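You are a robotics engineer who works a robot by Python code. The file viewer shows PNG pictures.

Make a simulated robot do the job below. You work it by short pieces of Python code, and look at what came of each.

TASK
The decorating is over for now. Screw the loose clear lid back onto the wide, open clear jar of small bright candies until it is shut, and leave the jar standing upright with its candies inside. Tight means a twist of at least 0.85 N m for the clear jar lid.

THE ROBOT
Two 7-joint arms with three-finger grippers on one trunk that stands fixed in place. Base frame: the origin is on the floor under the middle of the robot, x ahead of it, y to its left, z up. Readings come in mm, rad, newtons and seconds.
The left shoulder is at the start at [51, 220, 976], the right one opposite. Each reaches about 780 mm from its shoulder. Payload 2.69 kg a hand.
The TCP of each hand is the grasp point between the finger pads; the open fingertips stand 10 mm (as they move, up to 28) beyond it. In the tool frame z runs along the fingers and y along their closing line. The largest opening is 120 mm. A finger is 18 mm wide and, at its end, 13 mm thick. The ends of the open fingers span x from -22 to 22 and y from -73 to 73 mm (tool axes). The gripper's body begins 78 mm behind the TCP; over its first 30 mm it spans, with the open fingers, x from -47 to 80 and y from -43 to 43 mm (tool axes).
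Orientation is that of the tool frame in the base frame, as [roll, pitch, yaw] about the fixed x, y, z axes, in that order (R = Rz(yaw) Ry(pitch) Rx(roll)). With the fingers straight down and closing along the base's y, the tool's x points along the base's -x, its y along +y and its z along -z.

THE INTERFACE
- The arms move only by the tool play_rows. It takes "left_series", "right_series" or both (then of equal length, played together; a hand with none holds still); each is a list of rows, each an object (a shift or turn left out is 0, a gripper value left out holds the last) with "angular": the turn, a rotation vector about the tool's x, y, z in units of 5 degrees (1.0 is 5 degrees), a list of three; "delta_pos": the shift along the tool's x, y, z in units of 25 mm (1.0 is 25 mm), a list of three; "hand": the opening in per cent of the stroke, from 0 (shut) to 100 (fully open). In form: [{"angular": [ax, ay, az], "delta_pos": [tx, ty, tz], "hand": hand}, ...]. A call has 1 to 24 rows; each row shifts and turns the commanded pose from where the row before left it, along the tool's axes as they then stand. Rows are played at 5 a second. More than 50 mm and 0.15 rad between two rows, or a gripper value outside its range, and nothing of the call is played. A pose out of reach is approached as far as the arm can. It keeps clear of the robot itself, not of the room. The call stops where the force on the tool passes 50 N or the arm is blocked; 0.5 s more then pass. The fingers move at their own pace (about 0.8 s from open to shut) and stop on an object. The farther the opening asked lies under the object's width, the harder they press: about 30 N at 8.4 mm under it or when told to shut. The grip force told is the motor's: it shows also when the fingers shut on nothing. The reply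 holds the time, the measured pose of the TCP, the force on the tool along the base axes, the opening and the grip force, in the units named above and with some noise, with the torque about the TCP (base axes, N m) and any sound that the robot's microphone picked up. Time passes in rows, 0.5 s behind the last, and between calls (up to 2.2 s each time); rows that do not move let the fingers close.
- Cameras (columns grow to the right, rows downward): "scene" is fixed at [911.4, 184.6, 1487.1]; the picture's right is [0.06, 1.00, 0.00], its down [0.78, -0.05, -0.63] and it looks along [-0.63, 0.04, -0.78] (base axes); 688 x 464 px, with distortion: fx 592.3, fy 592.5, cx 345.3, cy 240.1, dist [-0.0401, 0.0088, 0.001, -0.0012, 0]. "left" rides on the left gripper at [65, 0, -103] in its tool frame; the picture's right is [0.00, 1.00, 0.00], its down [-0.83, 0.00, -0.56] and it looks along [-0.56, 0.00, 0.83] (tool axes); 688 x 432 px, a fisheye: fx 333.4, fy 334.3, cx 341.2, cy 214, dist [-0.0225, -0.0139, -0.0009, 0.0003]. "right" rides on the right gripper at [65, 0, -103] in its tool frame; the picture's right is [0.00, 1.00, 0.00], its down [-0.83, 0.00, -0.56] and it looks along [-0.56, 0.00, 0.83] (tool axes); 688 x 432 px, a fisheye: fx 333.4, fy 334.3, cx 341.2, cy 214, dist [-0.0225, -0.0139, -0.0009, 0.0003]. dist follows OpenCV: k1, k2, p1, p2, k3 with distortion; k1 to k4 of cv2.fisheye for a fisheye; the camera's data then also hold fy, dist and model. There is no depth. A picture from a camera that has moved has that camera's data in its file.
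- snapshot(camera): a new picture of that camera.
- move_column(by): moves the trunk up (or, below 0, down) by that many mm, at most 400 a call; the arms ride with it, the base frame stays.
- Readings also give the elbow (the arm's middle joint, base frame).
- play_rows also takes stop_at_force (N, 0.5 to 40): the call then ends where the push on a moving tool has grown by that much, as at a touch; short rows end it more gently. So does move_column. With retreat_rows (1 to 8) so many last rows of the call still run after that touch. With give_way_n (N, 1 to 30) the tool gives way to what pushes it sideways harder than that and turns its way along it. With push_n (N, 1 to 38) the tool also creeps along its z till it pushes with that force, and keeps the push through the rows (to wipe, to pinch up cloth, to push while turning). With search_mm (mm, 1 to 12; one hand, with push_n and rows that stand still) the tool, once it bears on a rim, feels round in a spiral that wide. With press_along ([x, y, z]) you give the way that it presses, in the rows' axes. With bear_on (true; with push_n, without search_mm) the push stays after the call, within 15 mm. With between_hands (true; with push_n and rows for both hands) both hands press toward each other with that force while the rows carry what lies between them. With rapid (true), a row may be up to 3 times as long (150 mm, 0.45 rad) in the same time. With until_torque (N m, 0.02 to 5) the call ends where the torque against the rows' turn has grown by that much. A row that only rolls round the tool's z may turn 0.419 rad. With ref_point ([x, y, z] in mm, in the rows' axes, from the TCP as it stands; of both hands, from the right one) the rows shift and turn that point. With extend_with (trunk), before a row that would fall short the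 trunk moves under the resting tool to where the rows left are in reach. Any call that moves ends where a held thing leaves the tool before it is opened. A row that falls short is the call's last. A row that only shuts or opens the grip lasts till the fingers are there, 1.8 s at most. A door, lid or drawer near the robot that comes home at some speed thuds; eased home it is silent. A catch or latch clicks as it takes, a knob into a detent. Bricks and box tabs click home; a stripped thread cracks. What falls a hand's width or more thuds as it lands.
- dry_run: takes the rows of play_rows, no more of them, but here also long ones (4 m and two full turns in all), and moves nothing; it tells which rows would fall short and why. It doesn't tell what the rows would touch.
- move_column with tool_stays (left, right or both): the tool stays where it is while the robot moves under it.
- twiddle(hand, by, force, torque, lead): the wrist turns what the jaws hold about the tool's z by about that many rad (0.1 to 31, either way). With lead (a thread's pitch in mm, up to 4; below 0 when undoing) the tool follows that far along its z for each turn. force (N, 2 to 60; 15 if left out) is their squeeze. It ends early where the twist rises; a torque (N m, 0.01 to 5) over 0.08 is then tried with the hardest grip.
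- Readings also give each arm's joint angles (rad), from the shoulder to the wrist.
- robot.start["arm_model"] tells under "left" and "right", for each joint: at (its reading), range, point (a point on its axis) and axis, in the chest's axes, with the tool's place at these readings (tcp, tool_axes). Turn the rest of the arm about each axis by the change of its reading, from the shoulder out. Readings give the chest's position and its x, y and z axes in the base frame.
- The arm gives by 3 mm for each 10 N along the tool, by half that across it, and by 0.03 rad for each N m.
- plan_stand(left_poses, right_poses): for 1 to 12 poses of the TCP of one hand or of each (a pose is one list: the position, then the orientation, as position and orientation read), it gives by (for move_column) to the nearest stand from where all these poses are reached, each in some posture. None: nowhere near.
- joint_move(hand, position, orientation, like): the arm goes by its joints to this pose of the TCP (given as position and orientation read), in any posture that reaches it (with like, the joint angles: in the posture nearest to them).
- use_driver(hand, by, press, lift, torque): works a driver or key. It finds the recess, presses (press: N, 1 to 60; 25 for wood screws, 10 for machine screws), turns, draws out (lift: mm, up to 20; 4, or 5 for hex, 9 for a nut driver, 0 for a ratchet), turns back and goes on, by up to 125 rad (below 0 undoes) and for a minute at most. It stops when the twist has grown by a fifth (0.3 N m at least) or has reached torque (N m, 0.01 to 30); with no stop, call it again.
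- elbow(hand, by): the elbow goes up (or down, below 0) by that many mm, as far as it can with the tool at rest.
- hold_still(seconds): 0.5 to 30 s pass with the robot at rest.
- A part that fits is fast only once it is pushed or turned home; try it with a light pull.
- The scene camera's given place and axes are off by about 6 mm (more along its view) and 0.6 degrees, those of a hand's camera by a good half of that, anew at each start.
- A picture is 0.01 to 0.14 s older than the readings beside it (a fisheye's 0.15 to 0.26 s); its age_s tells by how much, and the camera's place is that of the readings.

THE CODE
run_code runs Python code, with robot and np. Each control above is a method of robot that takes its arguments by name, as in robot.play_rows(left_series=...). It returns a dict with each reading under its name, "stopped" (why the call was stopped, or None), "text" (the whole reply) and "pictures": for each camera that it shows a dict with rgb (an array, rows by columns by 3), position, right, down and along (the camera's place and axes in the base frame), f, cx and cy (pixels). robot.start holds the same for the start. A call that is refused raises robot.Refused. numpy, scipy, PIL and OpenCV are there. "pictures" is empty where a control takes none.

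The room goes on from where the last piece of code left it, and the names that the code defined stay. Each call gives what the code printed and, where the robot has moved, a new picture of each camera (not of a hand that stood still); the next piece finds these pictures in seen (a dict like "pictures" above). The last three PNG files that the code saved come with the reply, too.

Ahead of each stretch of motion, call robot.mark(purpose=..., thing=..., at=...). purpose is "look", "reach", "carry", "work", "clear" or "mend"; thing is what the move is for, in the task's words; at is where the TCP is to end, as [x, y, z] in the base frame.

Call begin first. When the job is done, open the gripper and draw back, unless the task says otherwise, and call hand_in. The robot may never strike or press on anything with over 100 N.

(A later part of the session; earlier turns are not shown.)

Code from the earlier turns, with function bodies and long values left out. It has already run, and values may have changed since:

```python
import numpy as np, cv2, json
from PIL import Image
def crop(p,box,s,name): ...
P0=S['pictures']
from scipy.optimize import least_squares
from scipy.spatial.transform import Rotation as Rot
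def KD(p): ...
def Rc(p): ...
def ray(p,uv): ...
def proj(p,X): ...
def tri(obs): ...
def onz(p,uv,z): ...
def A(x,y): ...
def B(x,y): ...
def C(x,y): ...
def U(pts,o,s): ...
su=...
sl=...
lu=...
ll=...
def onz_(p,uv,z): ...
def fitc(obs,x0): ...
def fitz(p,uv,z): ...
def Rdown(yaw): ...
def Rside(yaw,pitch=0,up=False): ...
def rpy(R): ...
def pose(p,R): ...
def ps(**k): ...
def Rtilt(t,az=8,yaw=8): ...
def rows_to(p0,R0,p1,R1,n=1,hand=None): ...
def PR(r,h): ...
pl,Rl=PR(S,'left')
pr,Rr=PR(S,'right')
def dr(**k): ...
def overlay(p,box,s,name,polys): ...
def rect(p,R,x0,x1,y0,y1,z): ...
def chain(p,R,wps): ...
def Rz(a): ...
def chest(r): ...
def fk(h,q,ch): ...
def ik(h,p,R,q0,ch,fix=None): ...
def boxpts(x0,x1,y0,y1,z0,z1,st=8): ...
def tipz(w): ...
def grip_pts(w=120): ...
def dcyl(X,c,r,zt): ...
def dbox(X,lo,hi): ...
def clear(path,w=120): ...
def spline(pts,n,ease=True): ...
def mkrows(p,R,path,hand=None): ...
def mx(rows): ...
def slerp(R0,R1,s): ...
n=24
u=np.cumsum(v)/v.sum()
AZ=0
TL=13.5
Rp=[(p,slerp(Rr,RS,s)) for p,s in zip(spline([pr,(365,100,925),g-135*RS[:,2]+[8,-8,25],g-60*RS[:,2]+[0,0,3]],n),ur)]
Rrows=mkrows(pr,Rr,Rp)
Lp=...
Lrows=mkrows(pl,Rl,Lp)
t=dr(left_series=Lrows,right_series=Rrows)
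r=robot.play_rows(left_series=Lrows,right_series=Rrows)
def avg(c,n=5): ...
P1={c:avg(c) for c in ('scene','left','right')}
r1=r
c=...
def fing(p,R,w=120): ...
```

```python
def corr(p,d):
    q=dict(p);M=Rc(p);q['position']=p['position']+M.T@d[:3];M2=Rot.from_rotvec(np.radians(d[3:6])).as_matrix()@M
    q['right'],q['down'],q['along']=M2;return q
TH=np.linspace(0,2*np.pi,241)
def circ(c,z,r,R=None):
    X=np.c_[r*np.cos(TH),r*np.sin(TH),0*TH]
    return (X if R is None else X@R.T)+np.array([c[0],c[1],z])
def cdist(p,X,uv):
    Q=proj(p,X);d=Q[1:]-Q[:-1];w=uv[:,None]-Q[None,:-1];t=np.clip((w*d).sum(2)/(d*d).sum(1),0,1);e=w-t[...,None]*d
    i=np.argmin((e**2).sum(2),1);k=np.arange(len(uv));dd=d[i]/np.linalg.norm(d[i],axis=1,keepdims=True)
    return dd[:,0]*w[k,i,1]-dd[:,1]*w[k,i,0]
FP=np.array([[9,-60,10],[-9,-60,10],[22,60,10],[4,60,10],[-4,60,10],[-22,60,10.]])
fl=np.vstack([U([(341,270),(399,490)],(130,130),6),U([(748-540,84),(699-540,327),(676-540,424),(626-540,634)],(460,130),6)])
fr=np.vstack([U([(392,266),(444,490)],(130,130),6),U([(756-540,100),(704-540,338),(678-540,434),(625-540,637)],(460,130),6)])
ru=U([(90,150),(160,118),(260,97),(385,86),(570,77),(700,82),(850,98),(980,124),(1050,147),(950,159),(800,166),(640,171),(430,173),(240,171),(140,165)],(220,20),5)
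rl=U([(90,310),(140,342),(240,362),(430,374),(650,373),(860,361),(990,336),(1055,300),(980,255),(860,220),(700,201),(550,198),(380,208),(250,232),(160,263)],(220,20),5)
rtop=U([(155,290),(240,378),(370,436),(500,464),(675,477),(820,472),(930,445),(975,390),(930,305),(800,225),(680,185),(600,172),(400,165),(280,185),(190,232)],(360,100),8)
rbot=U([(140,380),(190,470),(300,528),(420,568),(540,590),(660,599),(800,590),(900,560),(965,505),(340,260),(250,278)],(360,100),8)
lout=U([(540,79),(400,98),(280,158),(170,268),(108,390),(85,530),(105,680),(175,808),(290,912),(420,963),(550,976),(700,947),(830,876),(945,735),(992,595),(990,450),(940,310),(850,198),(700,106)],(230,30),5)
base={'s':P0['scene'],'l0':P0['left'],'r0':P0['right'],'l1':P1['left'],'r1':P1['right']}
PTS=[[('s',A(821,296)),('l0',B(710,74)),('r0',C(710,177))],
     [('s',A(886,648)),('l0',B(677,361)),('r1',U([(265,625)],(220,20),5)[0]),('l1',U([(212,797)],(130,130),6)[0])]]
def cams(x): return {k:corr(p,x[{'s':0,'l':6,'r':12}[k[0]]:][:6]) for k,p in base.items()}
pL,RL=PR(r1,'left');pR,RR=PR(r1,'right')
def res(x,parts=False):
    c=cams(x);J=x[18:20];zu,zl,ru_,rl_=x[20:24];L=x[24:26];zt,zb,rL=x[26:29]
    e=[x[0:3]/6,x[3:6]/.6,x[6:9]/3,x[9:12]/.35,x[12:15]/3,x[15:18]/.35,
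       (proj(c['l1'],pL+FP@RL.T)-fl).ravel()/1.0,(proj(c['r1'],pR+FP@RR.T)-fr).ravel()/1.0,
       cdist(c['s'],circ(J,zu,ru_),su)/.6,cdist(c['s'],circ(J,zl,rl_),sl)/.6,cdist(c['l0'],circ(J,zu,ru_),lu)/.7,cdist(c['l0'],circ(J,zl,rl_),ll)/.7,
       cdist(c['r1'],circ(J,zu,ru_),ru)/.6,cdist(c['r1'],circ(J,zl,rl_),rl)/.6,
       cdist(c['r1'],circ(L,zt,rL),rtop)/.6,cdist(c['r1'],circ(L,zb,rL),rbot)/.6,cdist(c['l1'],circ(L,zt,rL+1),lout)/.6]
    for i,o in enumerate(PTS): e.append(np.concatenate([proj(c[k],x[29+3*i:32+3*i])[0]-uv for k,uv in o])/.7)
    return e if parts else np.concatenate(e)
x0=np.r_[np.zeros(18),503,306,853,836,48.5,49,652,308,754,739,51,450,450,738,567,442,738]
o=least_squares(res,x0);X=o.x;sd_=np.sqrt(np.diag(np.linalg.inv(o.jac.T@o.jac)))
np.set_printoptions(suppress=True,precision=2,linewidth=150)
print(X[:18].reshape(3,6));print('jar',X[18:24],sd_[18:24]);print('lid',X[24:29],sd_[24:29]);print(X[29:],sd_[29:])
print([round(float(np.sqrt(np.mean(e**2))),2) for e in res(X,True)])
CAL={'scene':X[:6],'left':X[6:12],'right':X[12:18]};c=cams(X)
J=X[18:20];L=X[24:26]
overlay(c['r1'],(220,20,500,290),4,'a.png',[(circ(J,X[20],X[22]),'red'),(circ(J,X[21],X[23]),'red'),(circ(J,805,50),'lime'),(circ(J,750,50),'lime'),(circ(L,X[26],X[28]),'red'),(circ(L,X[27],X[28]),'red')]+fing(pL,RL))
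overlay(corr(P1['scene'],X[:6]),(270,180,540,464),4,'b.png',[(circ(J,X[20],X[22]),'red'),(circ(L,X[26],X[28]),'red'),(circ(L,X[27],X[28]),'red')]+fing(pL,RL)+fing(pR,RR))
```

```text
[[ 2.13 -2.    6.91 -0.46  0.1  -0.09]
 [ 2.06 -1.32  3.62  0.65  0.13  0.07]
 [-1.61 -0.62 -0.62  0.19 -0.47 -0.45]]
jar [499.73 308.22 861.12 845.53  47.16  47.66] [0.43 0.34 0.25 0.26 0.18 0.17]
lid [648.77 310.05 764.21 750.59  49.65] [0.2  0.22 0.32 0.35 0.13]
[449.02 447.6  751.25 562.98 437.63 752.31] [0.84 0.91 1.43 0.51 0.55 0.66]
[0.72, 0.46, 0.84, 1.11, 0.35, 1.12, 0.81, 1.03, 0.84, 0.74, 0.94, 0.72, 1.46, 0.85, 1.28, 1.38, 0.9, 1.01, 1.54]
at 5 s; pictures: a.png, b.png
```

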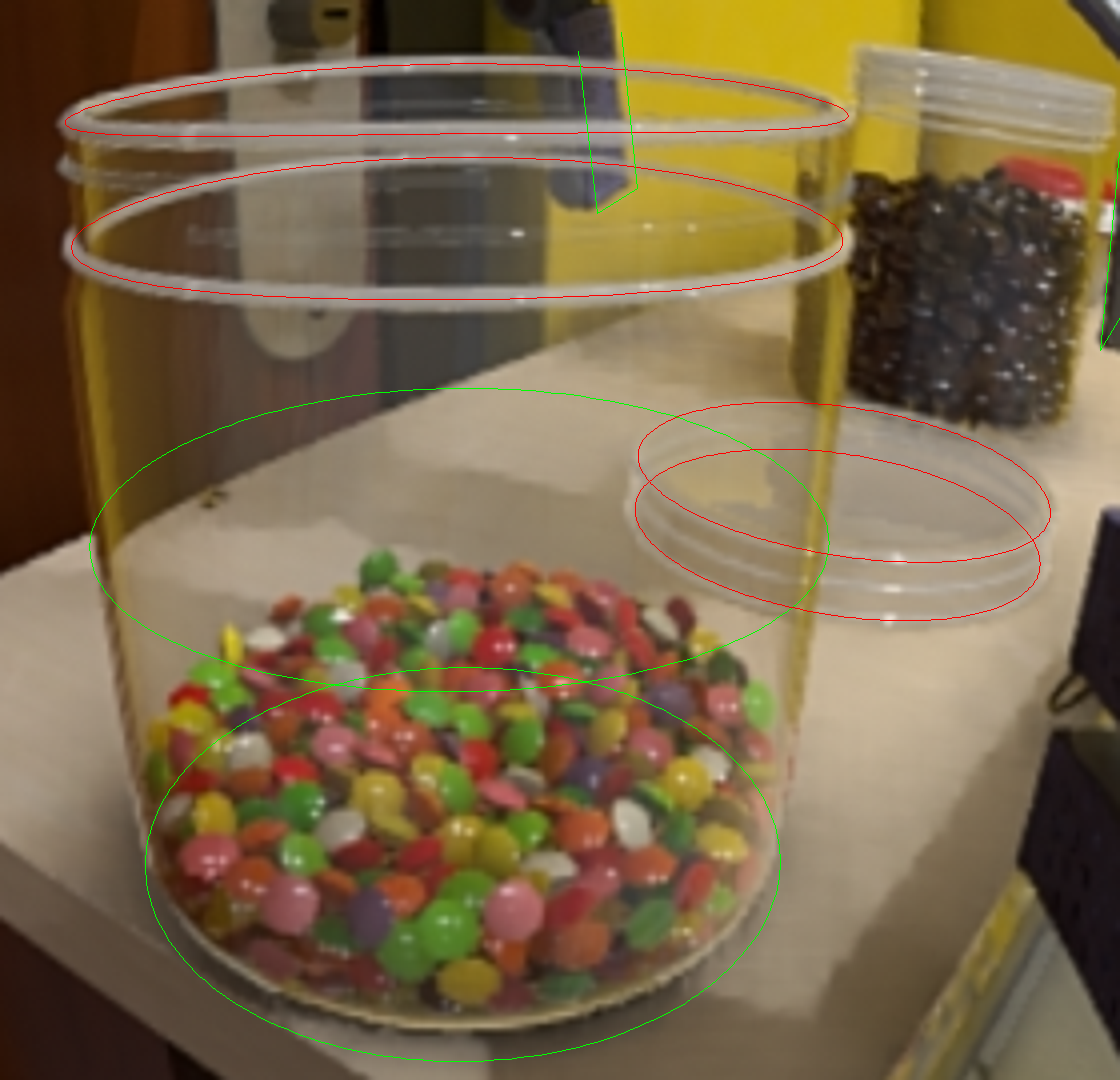

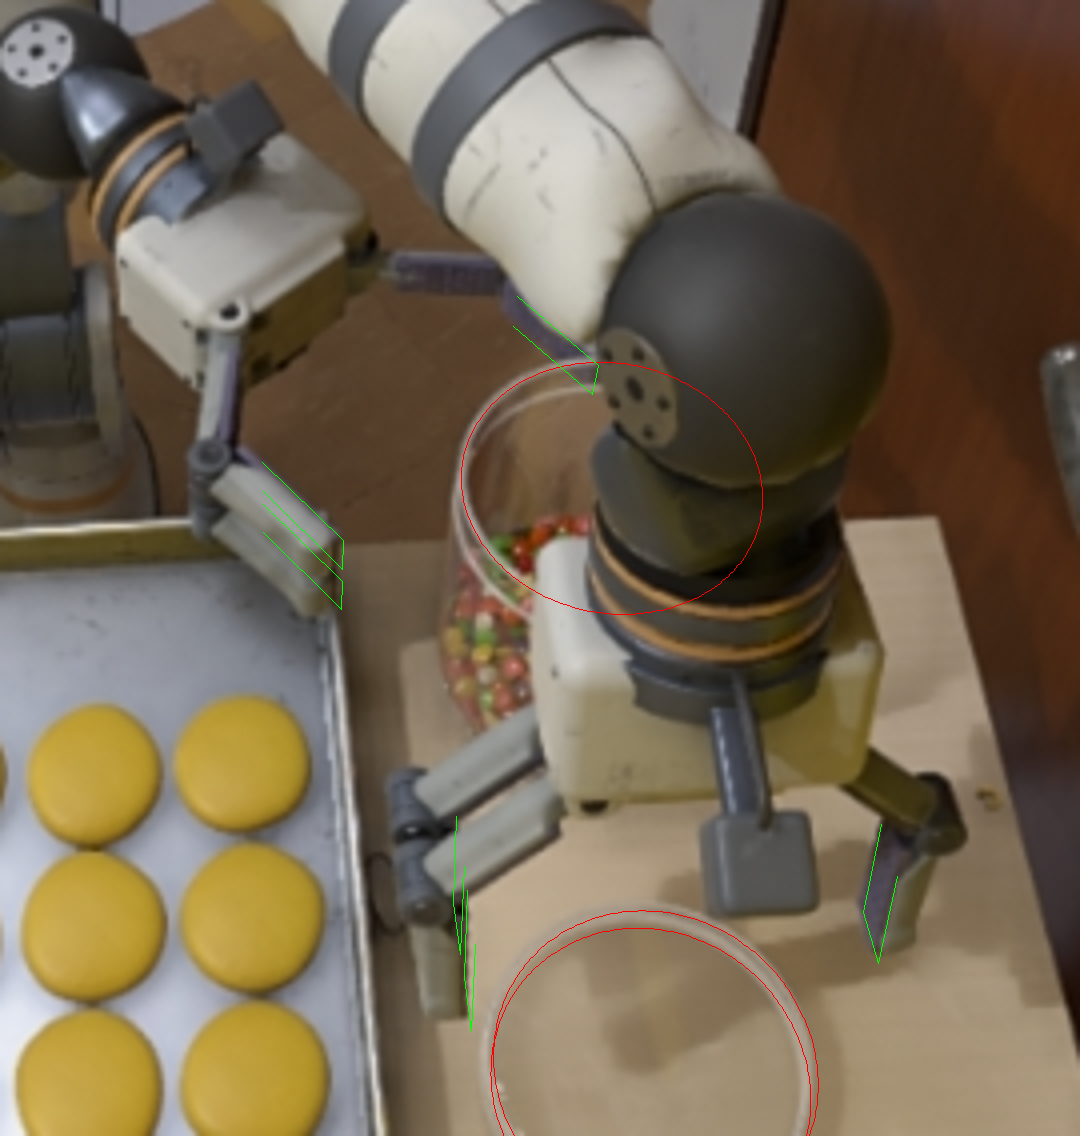

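```python
K3=[('s',pL+RL@[9,-60,10],U([(876,952)],(270,180),4)[0]),('s',pL+RL@[-9,-60,10],U([(860,905)],(270,180),4)[0]),('s',pL+RL@[22,60,10],U([(466,1016)],(270,180),4)[0]),
('s',pR+RR@[22,60,10],U([(337,540)],(270,180),4)[0]),('s',pR+RR@[-22,60,10],U([(335,608)],(270,180),4)[0]),
('r1',pL+RL@[-9,-60,10],U([(597,211)],(220,20),4)[0]),('r1',pL+RL@[9,-60,10],U([(632,186)],(220,20),4)[0]),
('s',pl+Rl@[-9,-60,10],U([(170,659)],(420,0),6)[0]),('s',pl+Rl@[-22,60,10],U([(777,680)],(420,0),6)[0]),('s',pr+Rr@[-9,-60,10],U([(287,840)],(100,0),6)[0]),('s',pr+Rr@[9,-60,10],U([(298,790)],(100,0),6)[0])]
st_=U([(640,903),(560,922),(812,1080),(790,990),(725,922)],(270,180),4);sb_=U([(481,1050),(497,1120)],(270,180),4)
def res2(x,parts=False):
    e=res(x,True);c=cams(x)
    e+=[np.concatenate([proj(c[k],P)[0]-uv for k,P,uv in K3])/1.0,cdist(c['s'],circ(x[24:26],x[26],x[28]+1),st_)/.6,cdist(c['s'],circ(x[24:26],x[27],x[28]+1),sb_)/.6]
    return e if parts else np.concatenate(e)
o=least_squares(res2,X);X=o.x
print(X[:18].reshape(3,6));print('jar',X[18:24]);print('lid',X[24:29]);print(X[29:])
print([round(float(np.sqrt(np.mean(e**2))),2) for e in res2(X,True)]);print(res2(X,True)[-3].reshape(-1,2))
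CAL={'scene':X[:6],'left':X[6:12],'right':X[12:18]};c=cams(X);J=X[18:20].copy();L=X[24:26].copy()
print('tray',tri([(c['s'],A(55,293)),(c['l0'],B(30,135)),(c['r0'],C(268,192)),(c['r1'],(434,309))]),tri([(c['l0'],B(175,690)),(c['r0'],C(108,752)),(c['l1'],(497,9)),(c['r1'],(531,131))]))
print('handle tip',tri([(c['s'],(537,269)),(c['l0'],B(672,722)),(c['r0'],C(868,685))]))
print('dark jar base',onz(c['r1'],[(460,126),(488,120)],750))
```

```text
[[ 3.63  2.79  1.9  -0.71  0.27  0.31]
 [ 1.9  -1.63  3.71  0.8   0.05  0.04]
 [-1.43 -0.57 -0.23  0.18 -0.48 -0.5 ]]
jar [500.83 308.54 860.82 845.14  47.41  47.9 ]
lid [648.55 309.89 764.18 750.61  49.61]
[449.42 447.94 751.74 563.23 437.73 752.41]
[0.48, 0.79, 0.86, 1.32, 0.3, 1.17, 0.75, 1.12, 0.86, 0.89, 0.97, 0.7, 1.51, 0.87, 1.25, 1.29, 0.89, 0.81, 1.85, 0.97, 0.89, 1.54]
[[-0.89  1.38]
 [-0.59  0.44]
 [ 0.25  1.29]
 [ 1.77 -1.38]
 [ 1.57 -1.13]
 [-0.14  0.54]
 [ 1.12  0.37]
 [-0.56  0.71]
 [-0.17  1.21]
 [-1.22  1.05]
 [-0.69 -0.23]]
tray (array([453.6, 222.8, 776.2]), [2.1, 1.8, 0.4, 0.3]) (array([726.6, 224.2, 776.2]), [0.7, 1.0, 0.3, 0.4])
handle tip (array([526.8, 425.5, 952.3]), [0.0, 1.8, 1.8])
dark jar base [[747.5 311.4 750. ]
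 [807.5 289.8 750. ]]
at 5 s; pictures: none, as the robot has not moved
```

```python
J=np.array([500.6,308.5]);JAR=J
def clear(path,w=120):
    G=grip_pts(w);X=np.vstack([p+G@R.T for p,R in path])
    return {k:round(float(v),1) for k,v in dict(jar=dcyl(X,JAR,49,862),dark=dcyl(X,(780,323),40,860),door=480-X[:,1].max(),handle=dbox(X,(520,413,939),(655,440,966)),tray=dbox(X,(450,-70,738),(727,225,778)),table=dbox(X,(449,-900,725),(1100,450,750))).items()}
def line(p,R,q,Q,n):
    u=np.arange(1,n+1)/n;u=0.35*u+0.65*(3*u**2-2*u**3)
    return [(p+(np.array(q)-p)*s,slerp(R,Q,s)) for s in u]
Z={'angular':[0,0,0],'delta_pos':[0,0,0]}
RS=Rside(38,0.5,True);g=np.r_[J,811]-5*RS[:,2]
path=line(pR,RR,g,RS,7);print(clear(path))
rows=mkrows(pR,RR,path)+[dict(Z),dict(Z,hand=72)]
t=dr(right_series=rows);print(t);assert t.startswith('every')
robot.mark(purpose='reach',thing='clear jar of candies',at=g.round(1).tolist())
r=robot.play_rows(right_series=rows);print(r['text'])
```

```text
{'jar': 10.7, 'dark': 200.5, 'door': 110.9, 'handle': 140.5, 'tray': 6.7, 'table': 16.5}
every row is in reach
time_s: 7.9
left_position: [634.7, 308.5, 830.9]
left_orientation: [3.14, -0.236, 0.001]
left_contact_force: [-0.3, 0.0, 0.8]
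left_mean force: [-0.12, -0.06, 0.16]
left_torque: [-0.02, -0.01, -0.01]
left_gripper_width: 119.8
left_finger_force: 0.1
left_joint angles: [2.274, -0.155, -1.21, 0.712, 1.285, -1.349, 2.621]
left_elbow: [337.7, 201.7, 1041.0]
right_position: [499.0, 304.0, 813.6]
right_orientation: [3.041, -1.558, 0.769]
right_contact_force: [0.7, 0.0, 0.9]
right_mean force: [0.33, 0.27, 0.22]
right_torque: [-0.04, 0.0, 0.0]
right_gripper_width: 96.7
right_finger_force: 29.7
right_joint angles: [1.292, -0.361, 1.819, 1.141, -0.684, 0.702, 1.375]
right_elbow: [253.6, -92.8, 807.1]
right joints allow a turn about the tool's z of: [1.745, -5.061]
trunk travel left (down, up): [-347.0, 90.0]
chest position: [34.7, 1.0, 985.3]
chest axes: [[0.8985, 0.0, -0.4389], [0.0, 1.0, 0.0], [0.4389, 0.0, 0.8985]]
at 8 s; pictures: scene, right
```

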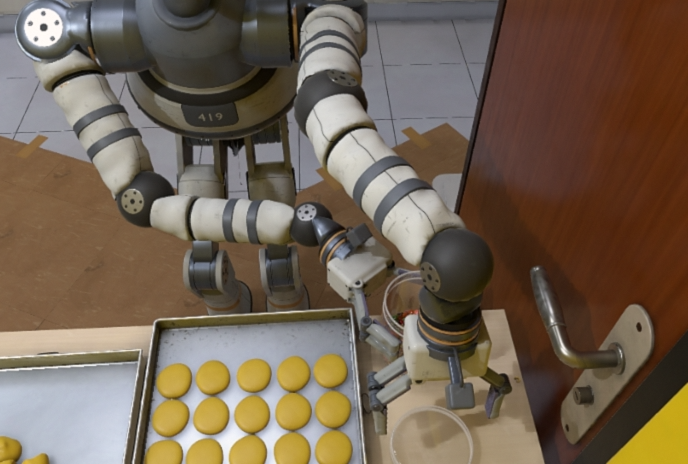

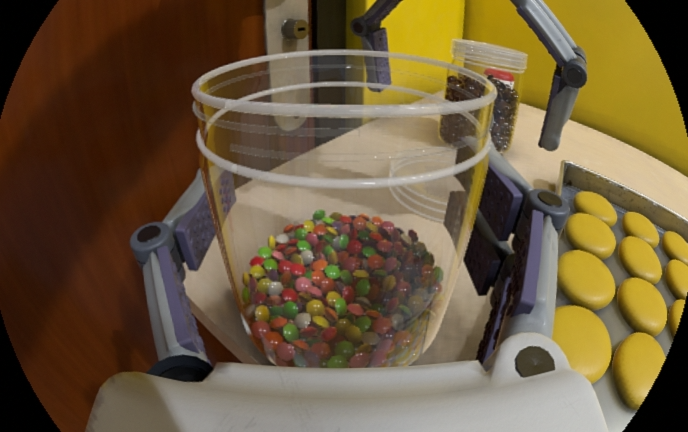

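```python
r2=r;pR2,RR2=PR(r2,'right');print(RR2)
s_=robot.snapshot(camera='right');print(s_['text'])
P2r=corr(avg('right'),CAL['right']);print(P2r['position'],RR2.T@(s_['pictures']['right']['position']-pR2))
overlay(P2r,(170,30,530,310),3,'a.png',[(circ(J,X[20],X[22]),'red'),(circ(J,X[21],X[23]),'red'),(circ(L,X[26],X[28]),'red'),(circ(L,X[27],X[28]),'red')]+fing(pL,RL)+fing(pR2,RR2,96.7))
overlay(P2r,(170,130,260,280),7,'b.png',fing(pR2,RR2,96.7))
crop(P2r,(180,30,510,210),4,'c.png');print(tipz(96.7),tipz(99))
```

```text
[[ 0.01  0.62  0.78]
 [ 0.01 -0.78  0.62]
 [ 1.    0.   -0.01]]
taken
[416.62 242.91 879.19] [  63.69   -1.59 -103.47]
19.497396837356128 18.768085580228146
at 8 s; pictures: a.png, b.png, c.png
```

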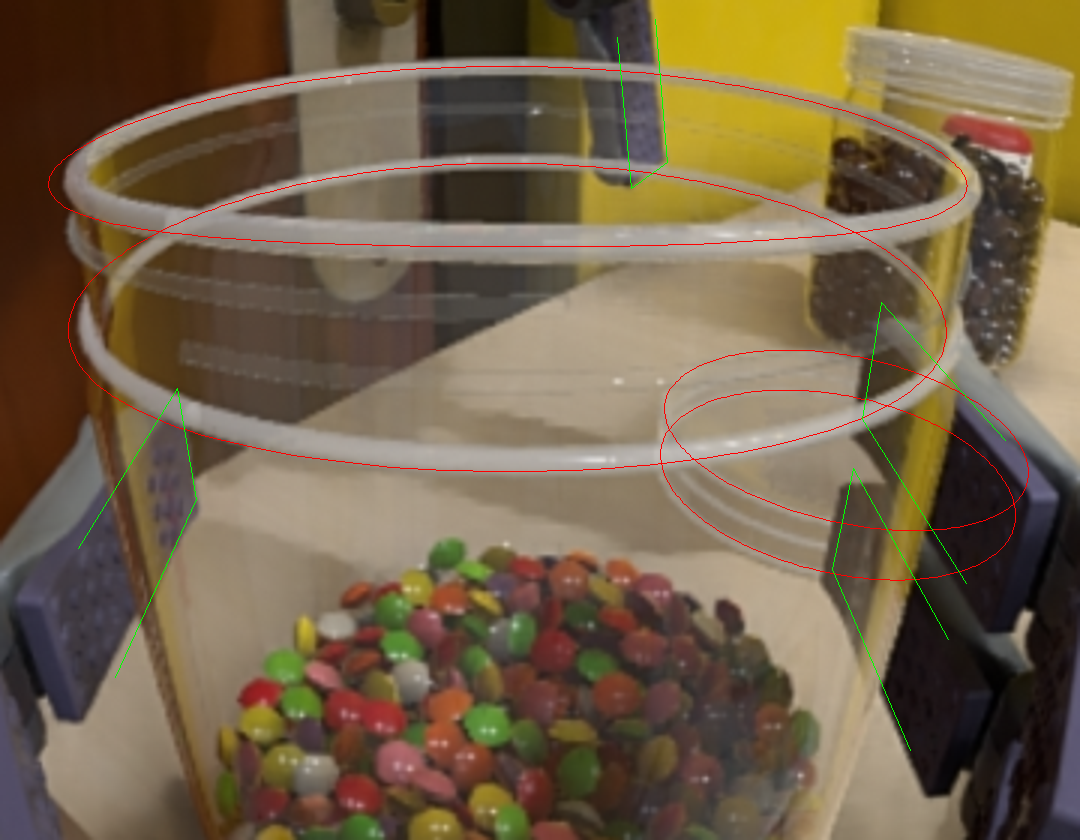

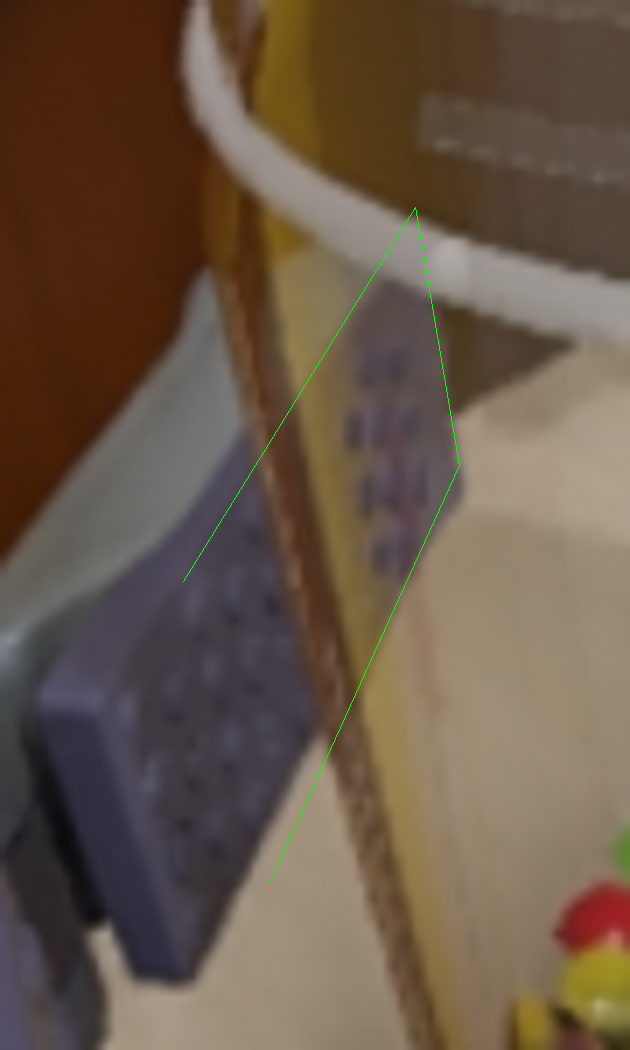

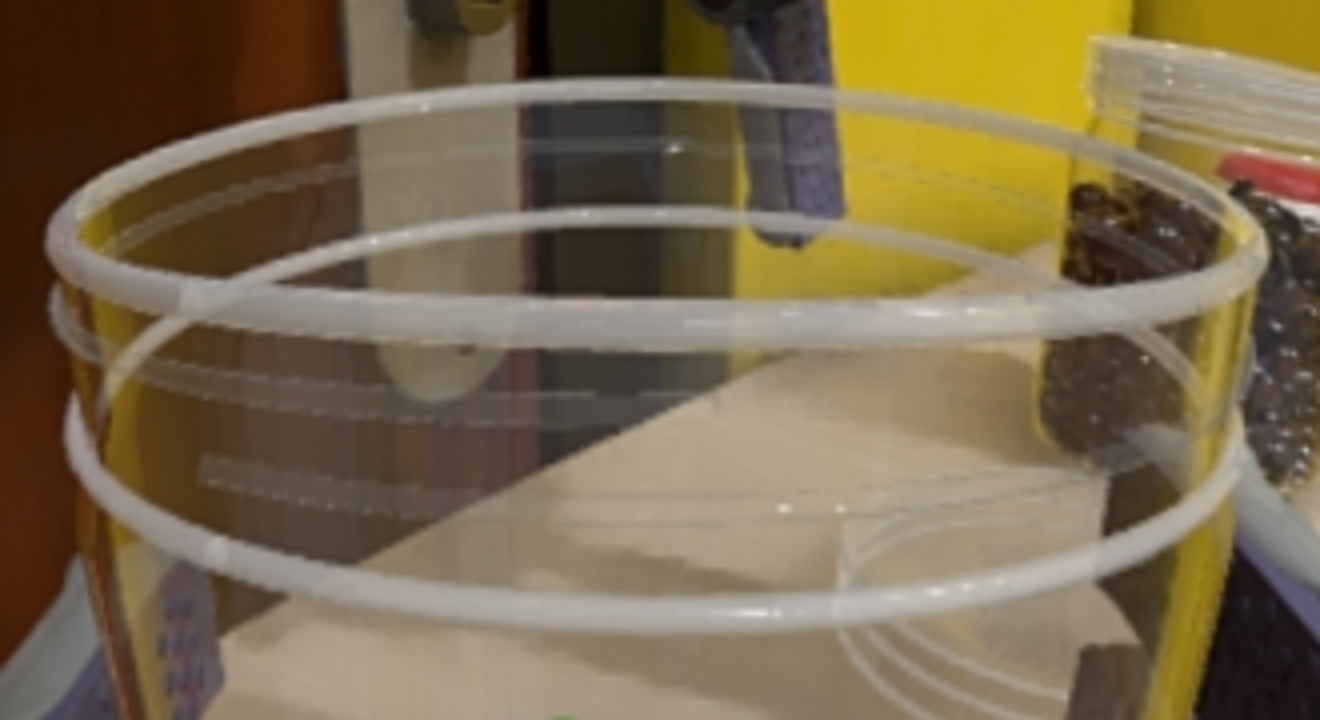

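```python
pLc=np.array([634.5,308.6,831.1]);RG=Rtilt(13.5,0,180)
gl=np.array([645.3,309.8,774.2])
path=line(pLc,RG,gl,RG,7);print(clear(path),clear(path[-1:],99.5))
rows=mkrows(pLc,RG,path,np.linspace(99,94,7))+[dict(Z),dict(Z,hand=74)]
t=dr(left_series=rows);print(t);assert t.startswith('every')
robot.mark(purpose='reach',thing='clear lid',at=gl.tolist())
r=robot.play_rows(left_series=rows);print(r['text'])
```

```text
{'jar': 25.7, 'dark': 40.6, 'door': 91.2, 'handle': 60.7, 'tray': 11.5, 'table': 9.4} {'jar': 25.7, 'dark': 40.6, 'door': 101.4, 'handle': 61.4, 'tray': 19.7, 'table': 1.0}
every row is in reach
time_s: 10.5
left_position: [646.1, 308.5, 774.1]
left_orientation: [3.14, -0.236, 0.001]
left_contact_force: [0.1, 0.2, 0.7]
left_mean force: [-0.08, 0.05, -0.07]
left_torque: [0.0, 0.0, -0.02]
left_gripper_width: 103.4
left_finger_force: 29.6
left_joint angles: [2.159, -0.105, -1.171, 0.602, 1.283, -1.258, 2.67]
left_elbow: [340.0, 214.3, 1006.3]
right_position: [498.9, 303.9, 813.6]
right_orientation: [3.038, -1.556, 0.773]
right_contact_force: [-0.1, 0.4, 1.9]
right_mean force: [-0.17, -0.07, 1.25]
right_torque: [-0.07, 0.02, -0.02]
right_gripper_width: 96.7
right_finger_force: 29.9
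right_joint angles: [1.29, -0.361, 1.819, 1.143, -0.684, 0.703, 1.375]
right_elbow: [253.6, -92.8, 807.1]
left joints allow a turn about the tool's z of: [5.76, -0.349]
trunk travel left (down, up): [-347.0, 90.0]
chest position: [34.7, 1.0, 985.3]
chest axes: [[0.8985, 0.0, -0.4389], [0.0, 1.0, 0.0], [0.4389, 0.0, 0.8985]]
at 11 s; pictures: scene, left
```

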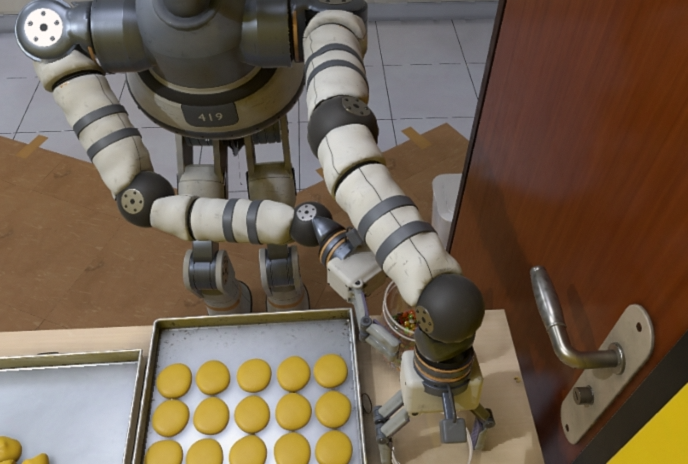

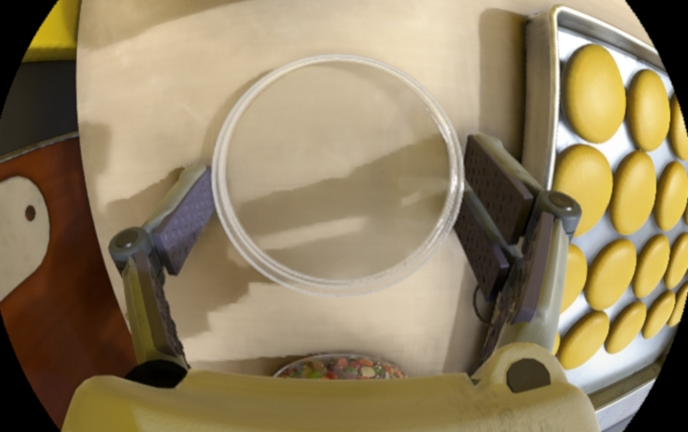

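```python
r3=r;pL3,RL3=PR(r3,'left')
P3l=corr(avg('left'),CAL['left']);P3r=corr(avg('right'),CAL['right'])
print(RL3.T@(seen['left']['position']-pL3))
overlay(P3l,(170,40,520,310),3,'a.png',[(circ(L,X[26],X[28]+1),'red'),(circ(L,X[27],X[28]+1),'blue')]+fing(pL3,RL3,103.4))
crop(P3r,(360,100,560,260),6,'b.png')
crop(P3l,(200,40,480,310),4,'c.png')
```

```text
[  66.07   -0.1  -102.8 ]
at 11 s; pictures: a.png, b.png, c.png
```

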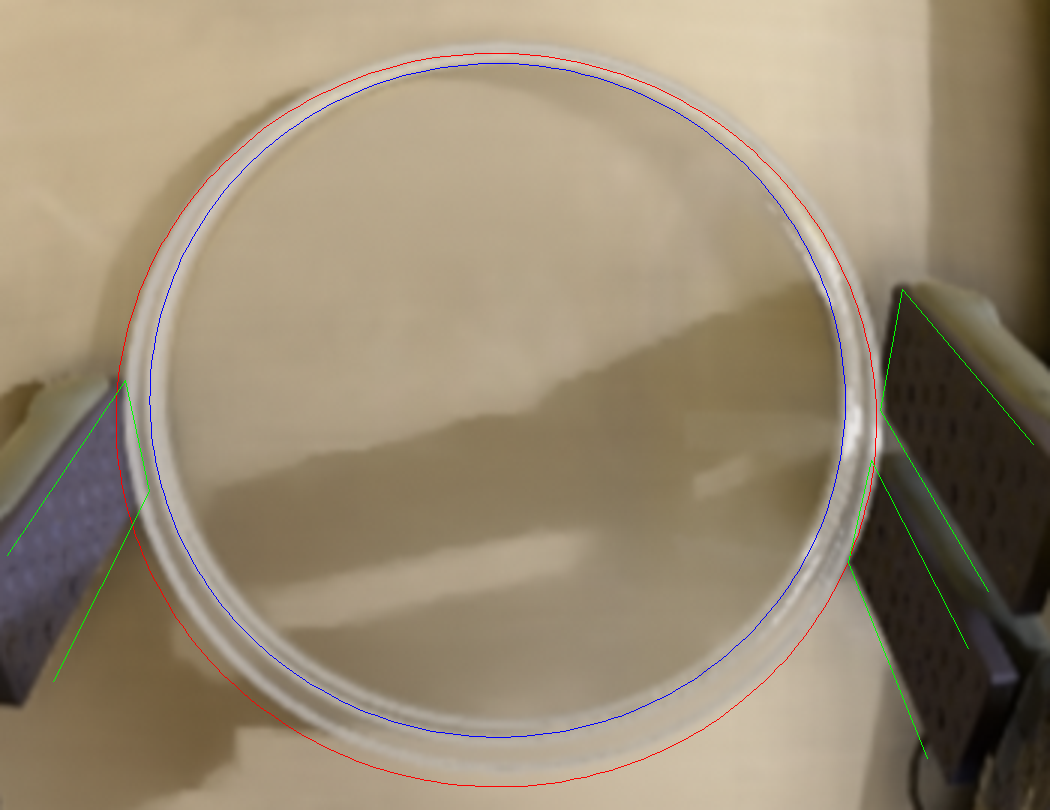

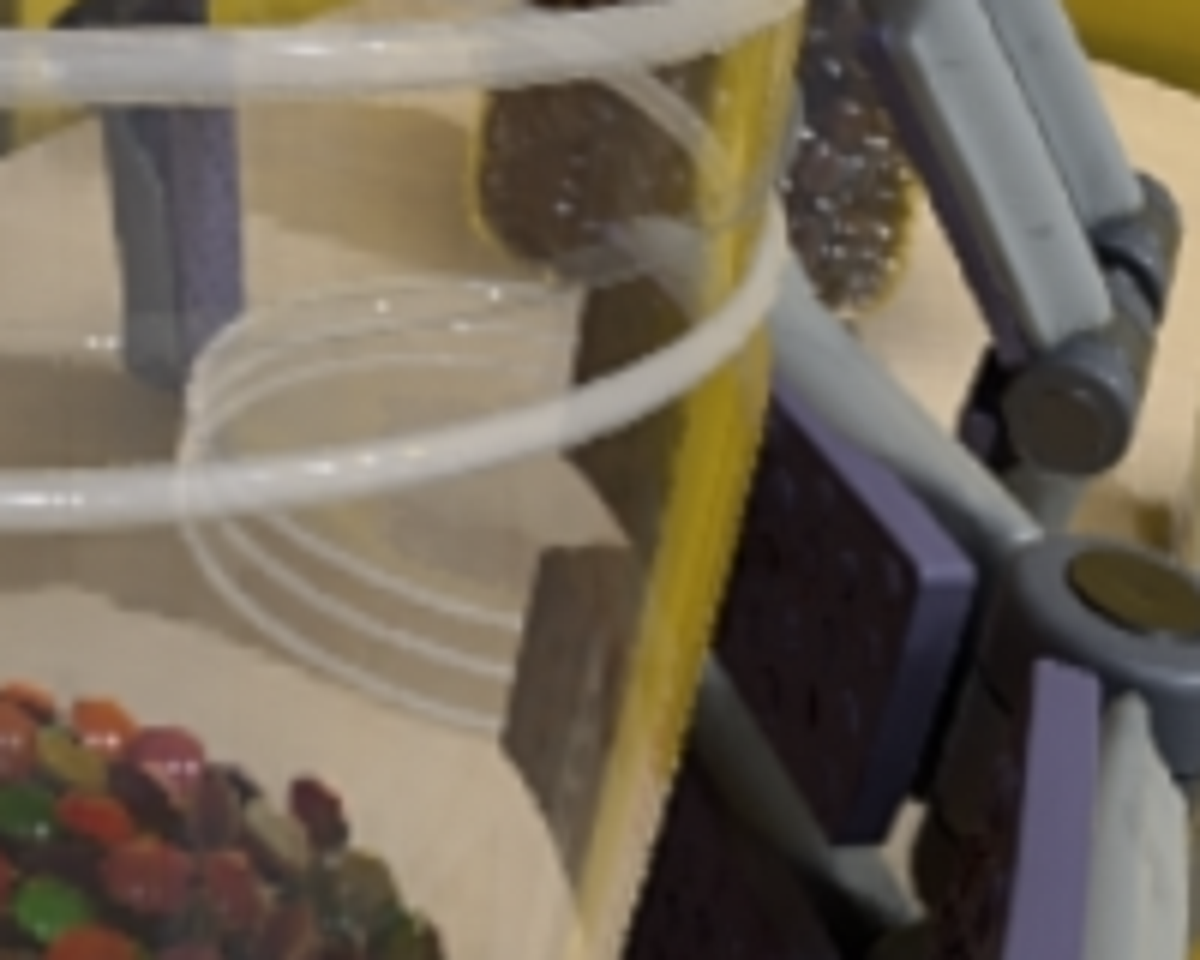

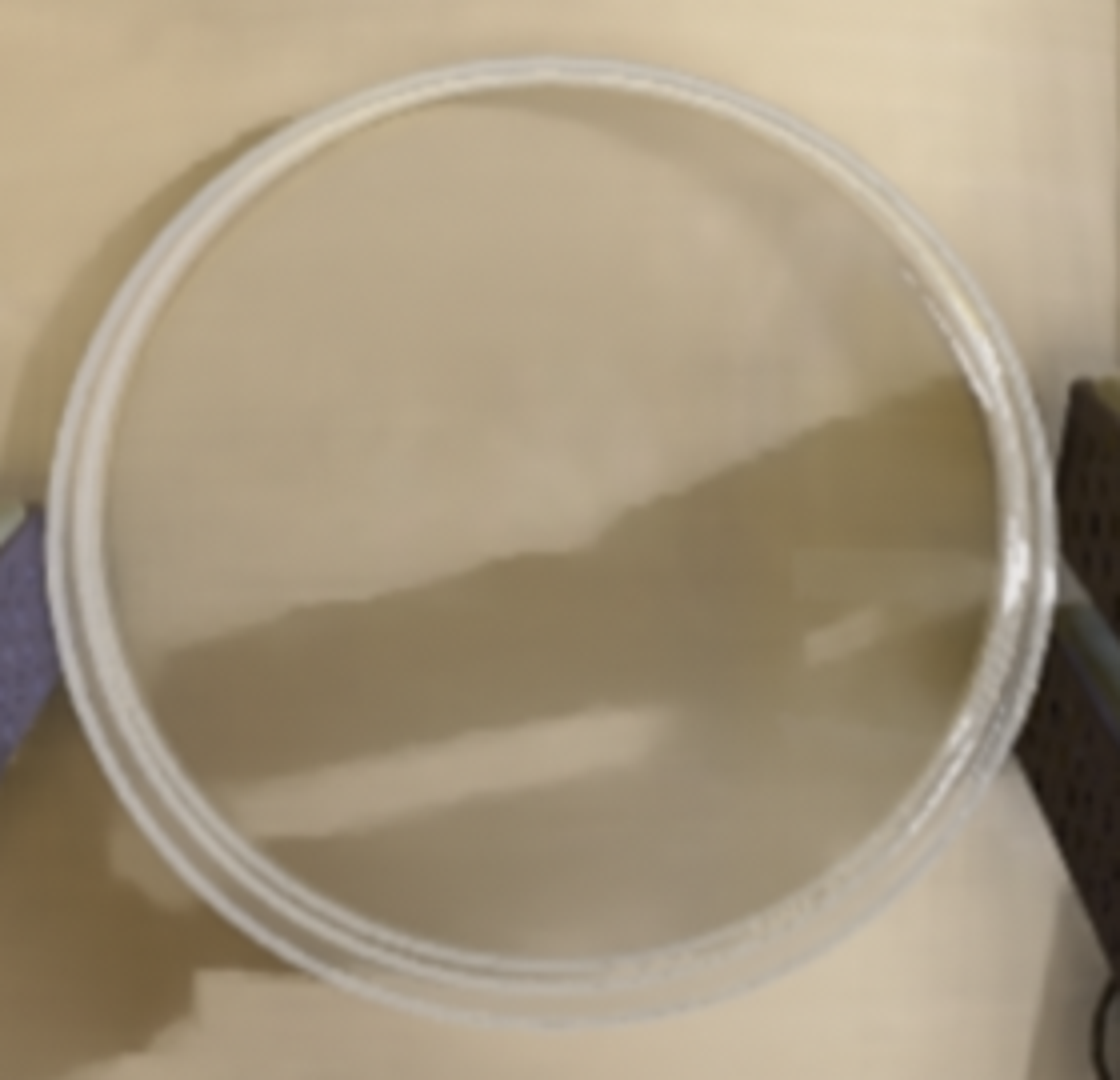

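```python
from scipy.ndimage import map_coordinates,gaussian_filter1d
lo3=U([(550,55),(400,76),(270,140),(150,262),(75,410),(47,560),(68,700),(140,842),(260,952),(400,1012),(550,1030),(700,1008),(850,936),(970,820),(1040,670),(1058,560),(1035,400),(960,255),(850,145),(700,73)],(200,40),4)
li3=U([(550,86),(400,110),(280,177),(180,295),(125,420),(106,550),(128,680),(190,795),(290,885),(420,942),(560,957),(700,932),(830,860),(930,745),(990,600),(995,460),(940,300),(830,175),(700,107)],(200,40),4)
for z in (758,760,762,764): print(z,fitz(c['l1'],lout,z),fitz(P3l,lo3,z))
for z in (746,748,750,752): print(z,fitz(P3l,li3,z))
print(P3l['position'],c['l1']['position'])
ru2=U([(62,240),(130,180),(260,133),(420,105),(620,89),(830,99),(1000,130),(1150,178),(1250,250),(1170,290),(1020,312),(830,322),(620,324),(420,319),(230,301),(120,278)],(180,30),4)
rl2=U([(76,440),(130,510),(220,552),(400,595),(600,613),(770,614),(950,594),(1100,553),(1200,498),(1190,380),(1100,312),(950,253),(800,223),(620,215),(450,228),(300,262),(180,322)],(180,30),4)
for uv,rr in((ru2,X[22]),(rl2,X[23])):
    o_=least_squares(lambda x:cdist(P3r,circ(x[:2],x[2],rr,Rot.from_rotvec([x[3],x[4],0]).as_matrix()),uv),[501,308,855,0,0]);print(o_.x[:3],np.degrees(o_.x[3:]),o_.fun.std())
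print(P3r['position'],P2r['position'])
overlay(P3r,(360,100,500,240),7,'b.png',[(circ((650,308.6),761.5,50.5),'red'),(circ((650,308.6),748,50.5),'blue')]+fing(pL3,RL3,103.4))
```

```text
758 (array([647.8, 309.9,  52.3]), np.float64(0.31)) (array([648.5, 308.9,  52.8]), np.float64(0.54))
760 (array([648. , 309.8,  51.8]), np.float64(0.3)) (array([649.1, 308.9,  52. ]), np.float64(0.53))
762 (array([648.3, 309.8,  51.2]), np.float64(0.3)) (array([649.7, 308.9,  51.2]), np.float64(0.53))
764 (array([648.6, 309.8,  50.6]), np.float64(0.3)) (array([650.3, 308.8,  50.3]), np.float64(0.52))
746 (array([648.9, 309.1,  50.4]), np.float64(0.64))
748 (array([649.5, 309.1,  49.6]), np.float64(0.63))
750 (array([650. , 309.1,  48.9]), np.float64(0.62))
752 (array([650.6, 309. ,  48.2]), np.float64(0.61))
[686.54 306.9  885.45] [674.14 307.3  943.05]
[504.22 309.4  860.09] [-0.02  0.03] 0.654814482070251
[503.44 309.19 844.5 ] [ 0.26 -0.01] 0.797370109297874
[416.52 242.91 879.19] [416.62 242.91 879.19]
at 11 s; pictures: b.png
```

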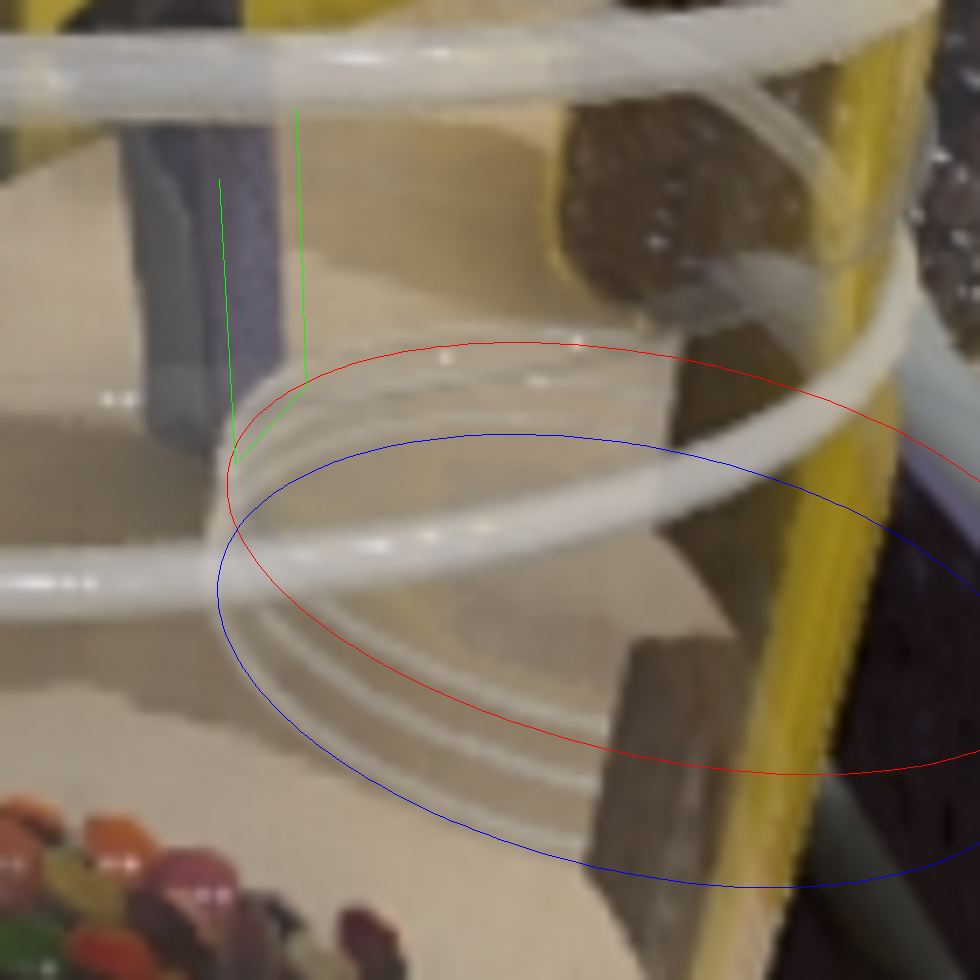

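```python
pLc=np.array([646.2,308.6,774.0])
hov=np.array([499.0,309.2,894.0])
path=[(p,RG) for p in spline([pLc,(642,308.7,825),(622,308.9,882),(570,309,908),(520,309.1,902),hov],18)]
print(clear(path,103.4),min(dcyl(circ(p[:2]+[3.5,0],p[2]-26,52),(503,309),49.5,862) for p,_ in path))
rows=mkrows(pLc,RG,path)+[dict(Z)]*2;print(mx(rows))
t=dr(left_series=rows);print(t)
if t.startswith('every'):
    robot.mark(purpose='carry',thing='clear lid',at=hov.tolist())
    r=robot.play_rows(left_series=rows);print(r['text'])
```

```text
{'jar': 11.4, 'dark': 42.8, 'door': 100.1, 'handle': 33.2, 'tray': 18.9, 'table': 8.1} 6.312493664922673
(np.float64(18.097624393836963), np.float64(0.0))
every row is in reach
time_s: 15.3
left_position: [500.1, 309.5, 893.6]
left_orientation: [3.14, -0.236, 0.001]
left_contact_force: [-0.1, 0.4, 0.4]
left_mean force: [-0.14, 0.17, -0.56]
left_torque: [0.0, 0.0, 0.01]
left_gripper_width: 103.4
left_finger_force: 30.2
left_joint angles: [2.939, -0.293, -0.674, 1.616, 0.826, -1.021, 2.346]
left_elbow: [240.4, 154.0, 1186.3]
right_position: [499.0, 303.9, 813.5]
right_orientation: [3.028, -1.557, 0.784]
right_contact_force: [0.6, 0.8, 1.2]
right_mean force: [0.05, 0.44, 0.94]
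right_torque: [-0.05, -0.07, 0.01]
right_gripper_width: 96.7
right_finger_force: 29.9
right_joint angles: [1.292, -0.361, 1.82, 1.141, -0.686, 0.702, 1.375]
right_elbow: [250.2, -92.7, 804.4]
left joints allow a turn about the tool's z of: [5.236, -0.698]
trunk travel left (down, up): [-347.0, 90.0]
chest position: [34.8, 1.0, 985.1]
chest axes: [[0.8983, 0.0, -0.4393], [0.0, 1.0, 0.0], [0.4393, 0.0, 0.8983]]
at 15 s; pictures: scene, left
```

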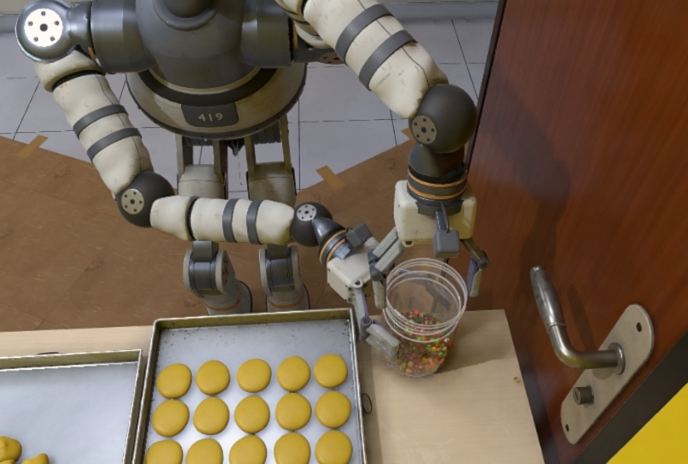

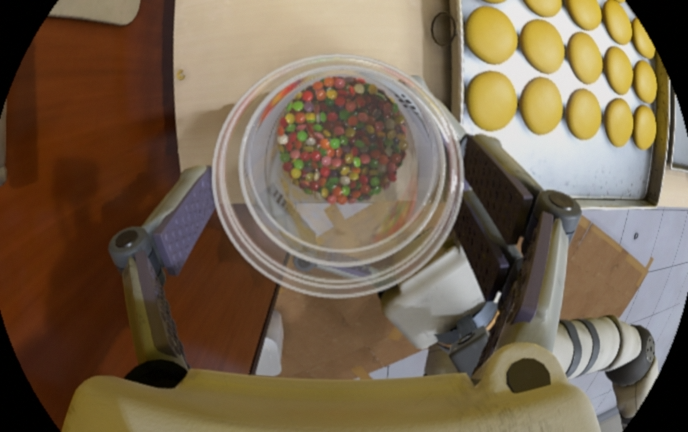

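```python
r4=r;pL4,RL4=PR(r4,'left')
P4l=corr(avg('left'),CAL['left']);P4r=corr(avg('right'),CAL['right'])
crop(P4l,(200,40,480,310),4,'a.png')
crop(P4r,(150,0,560,200),3,'b.png')
```

```text
at 15 s; pictures: a.png, b.png
```

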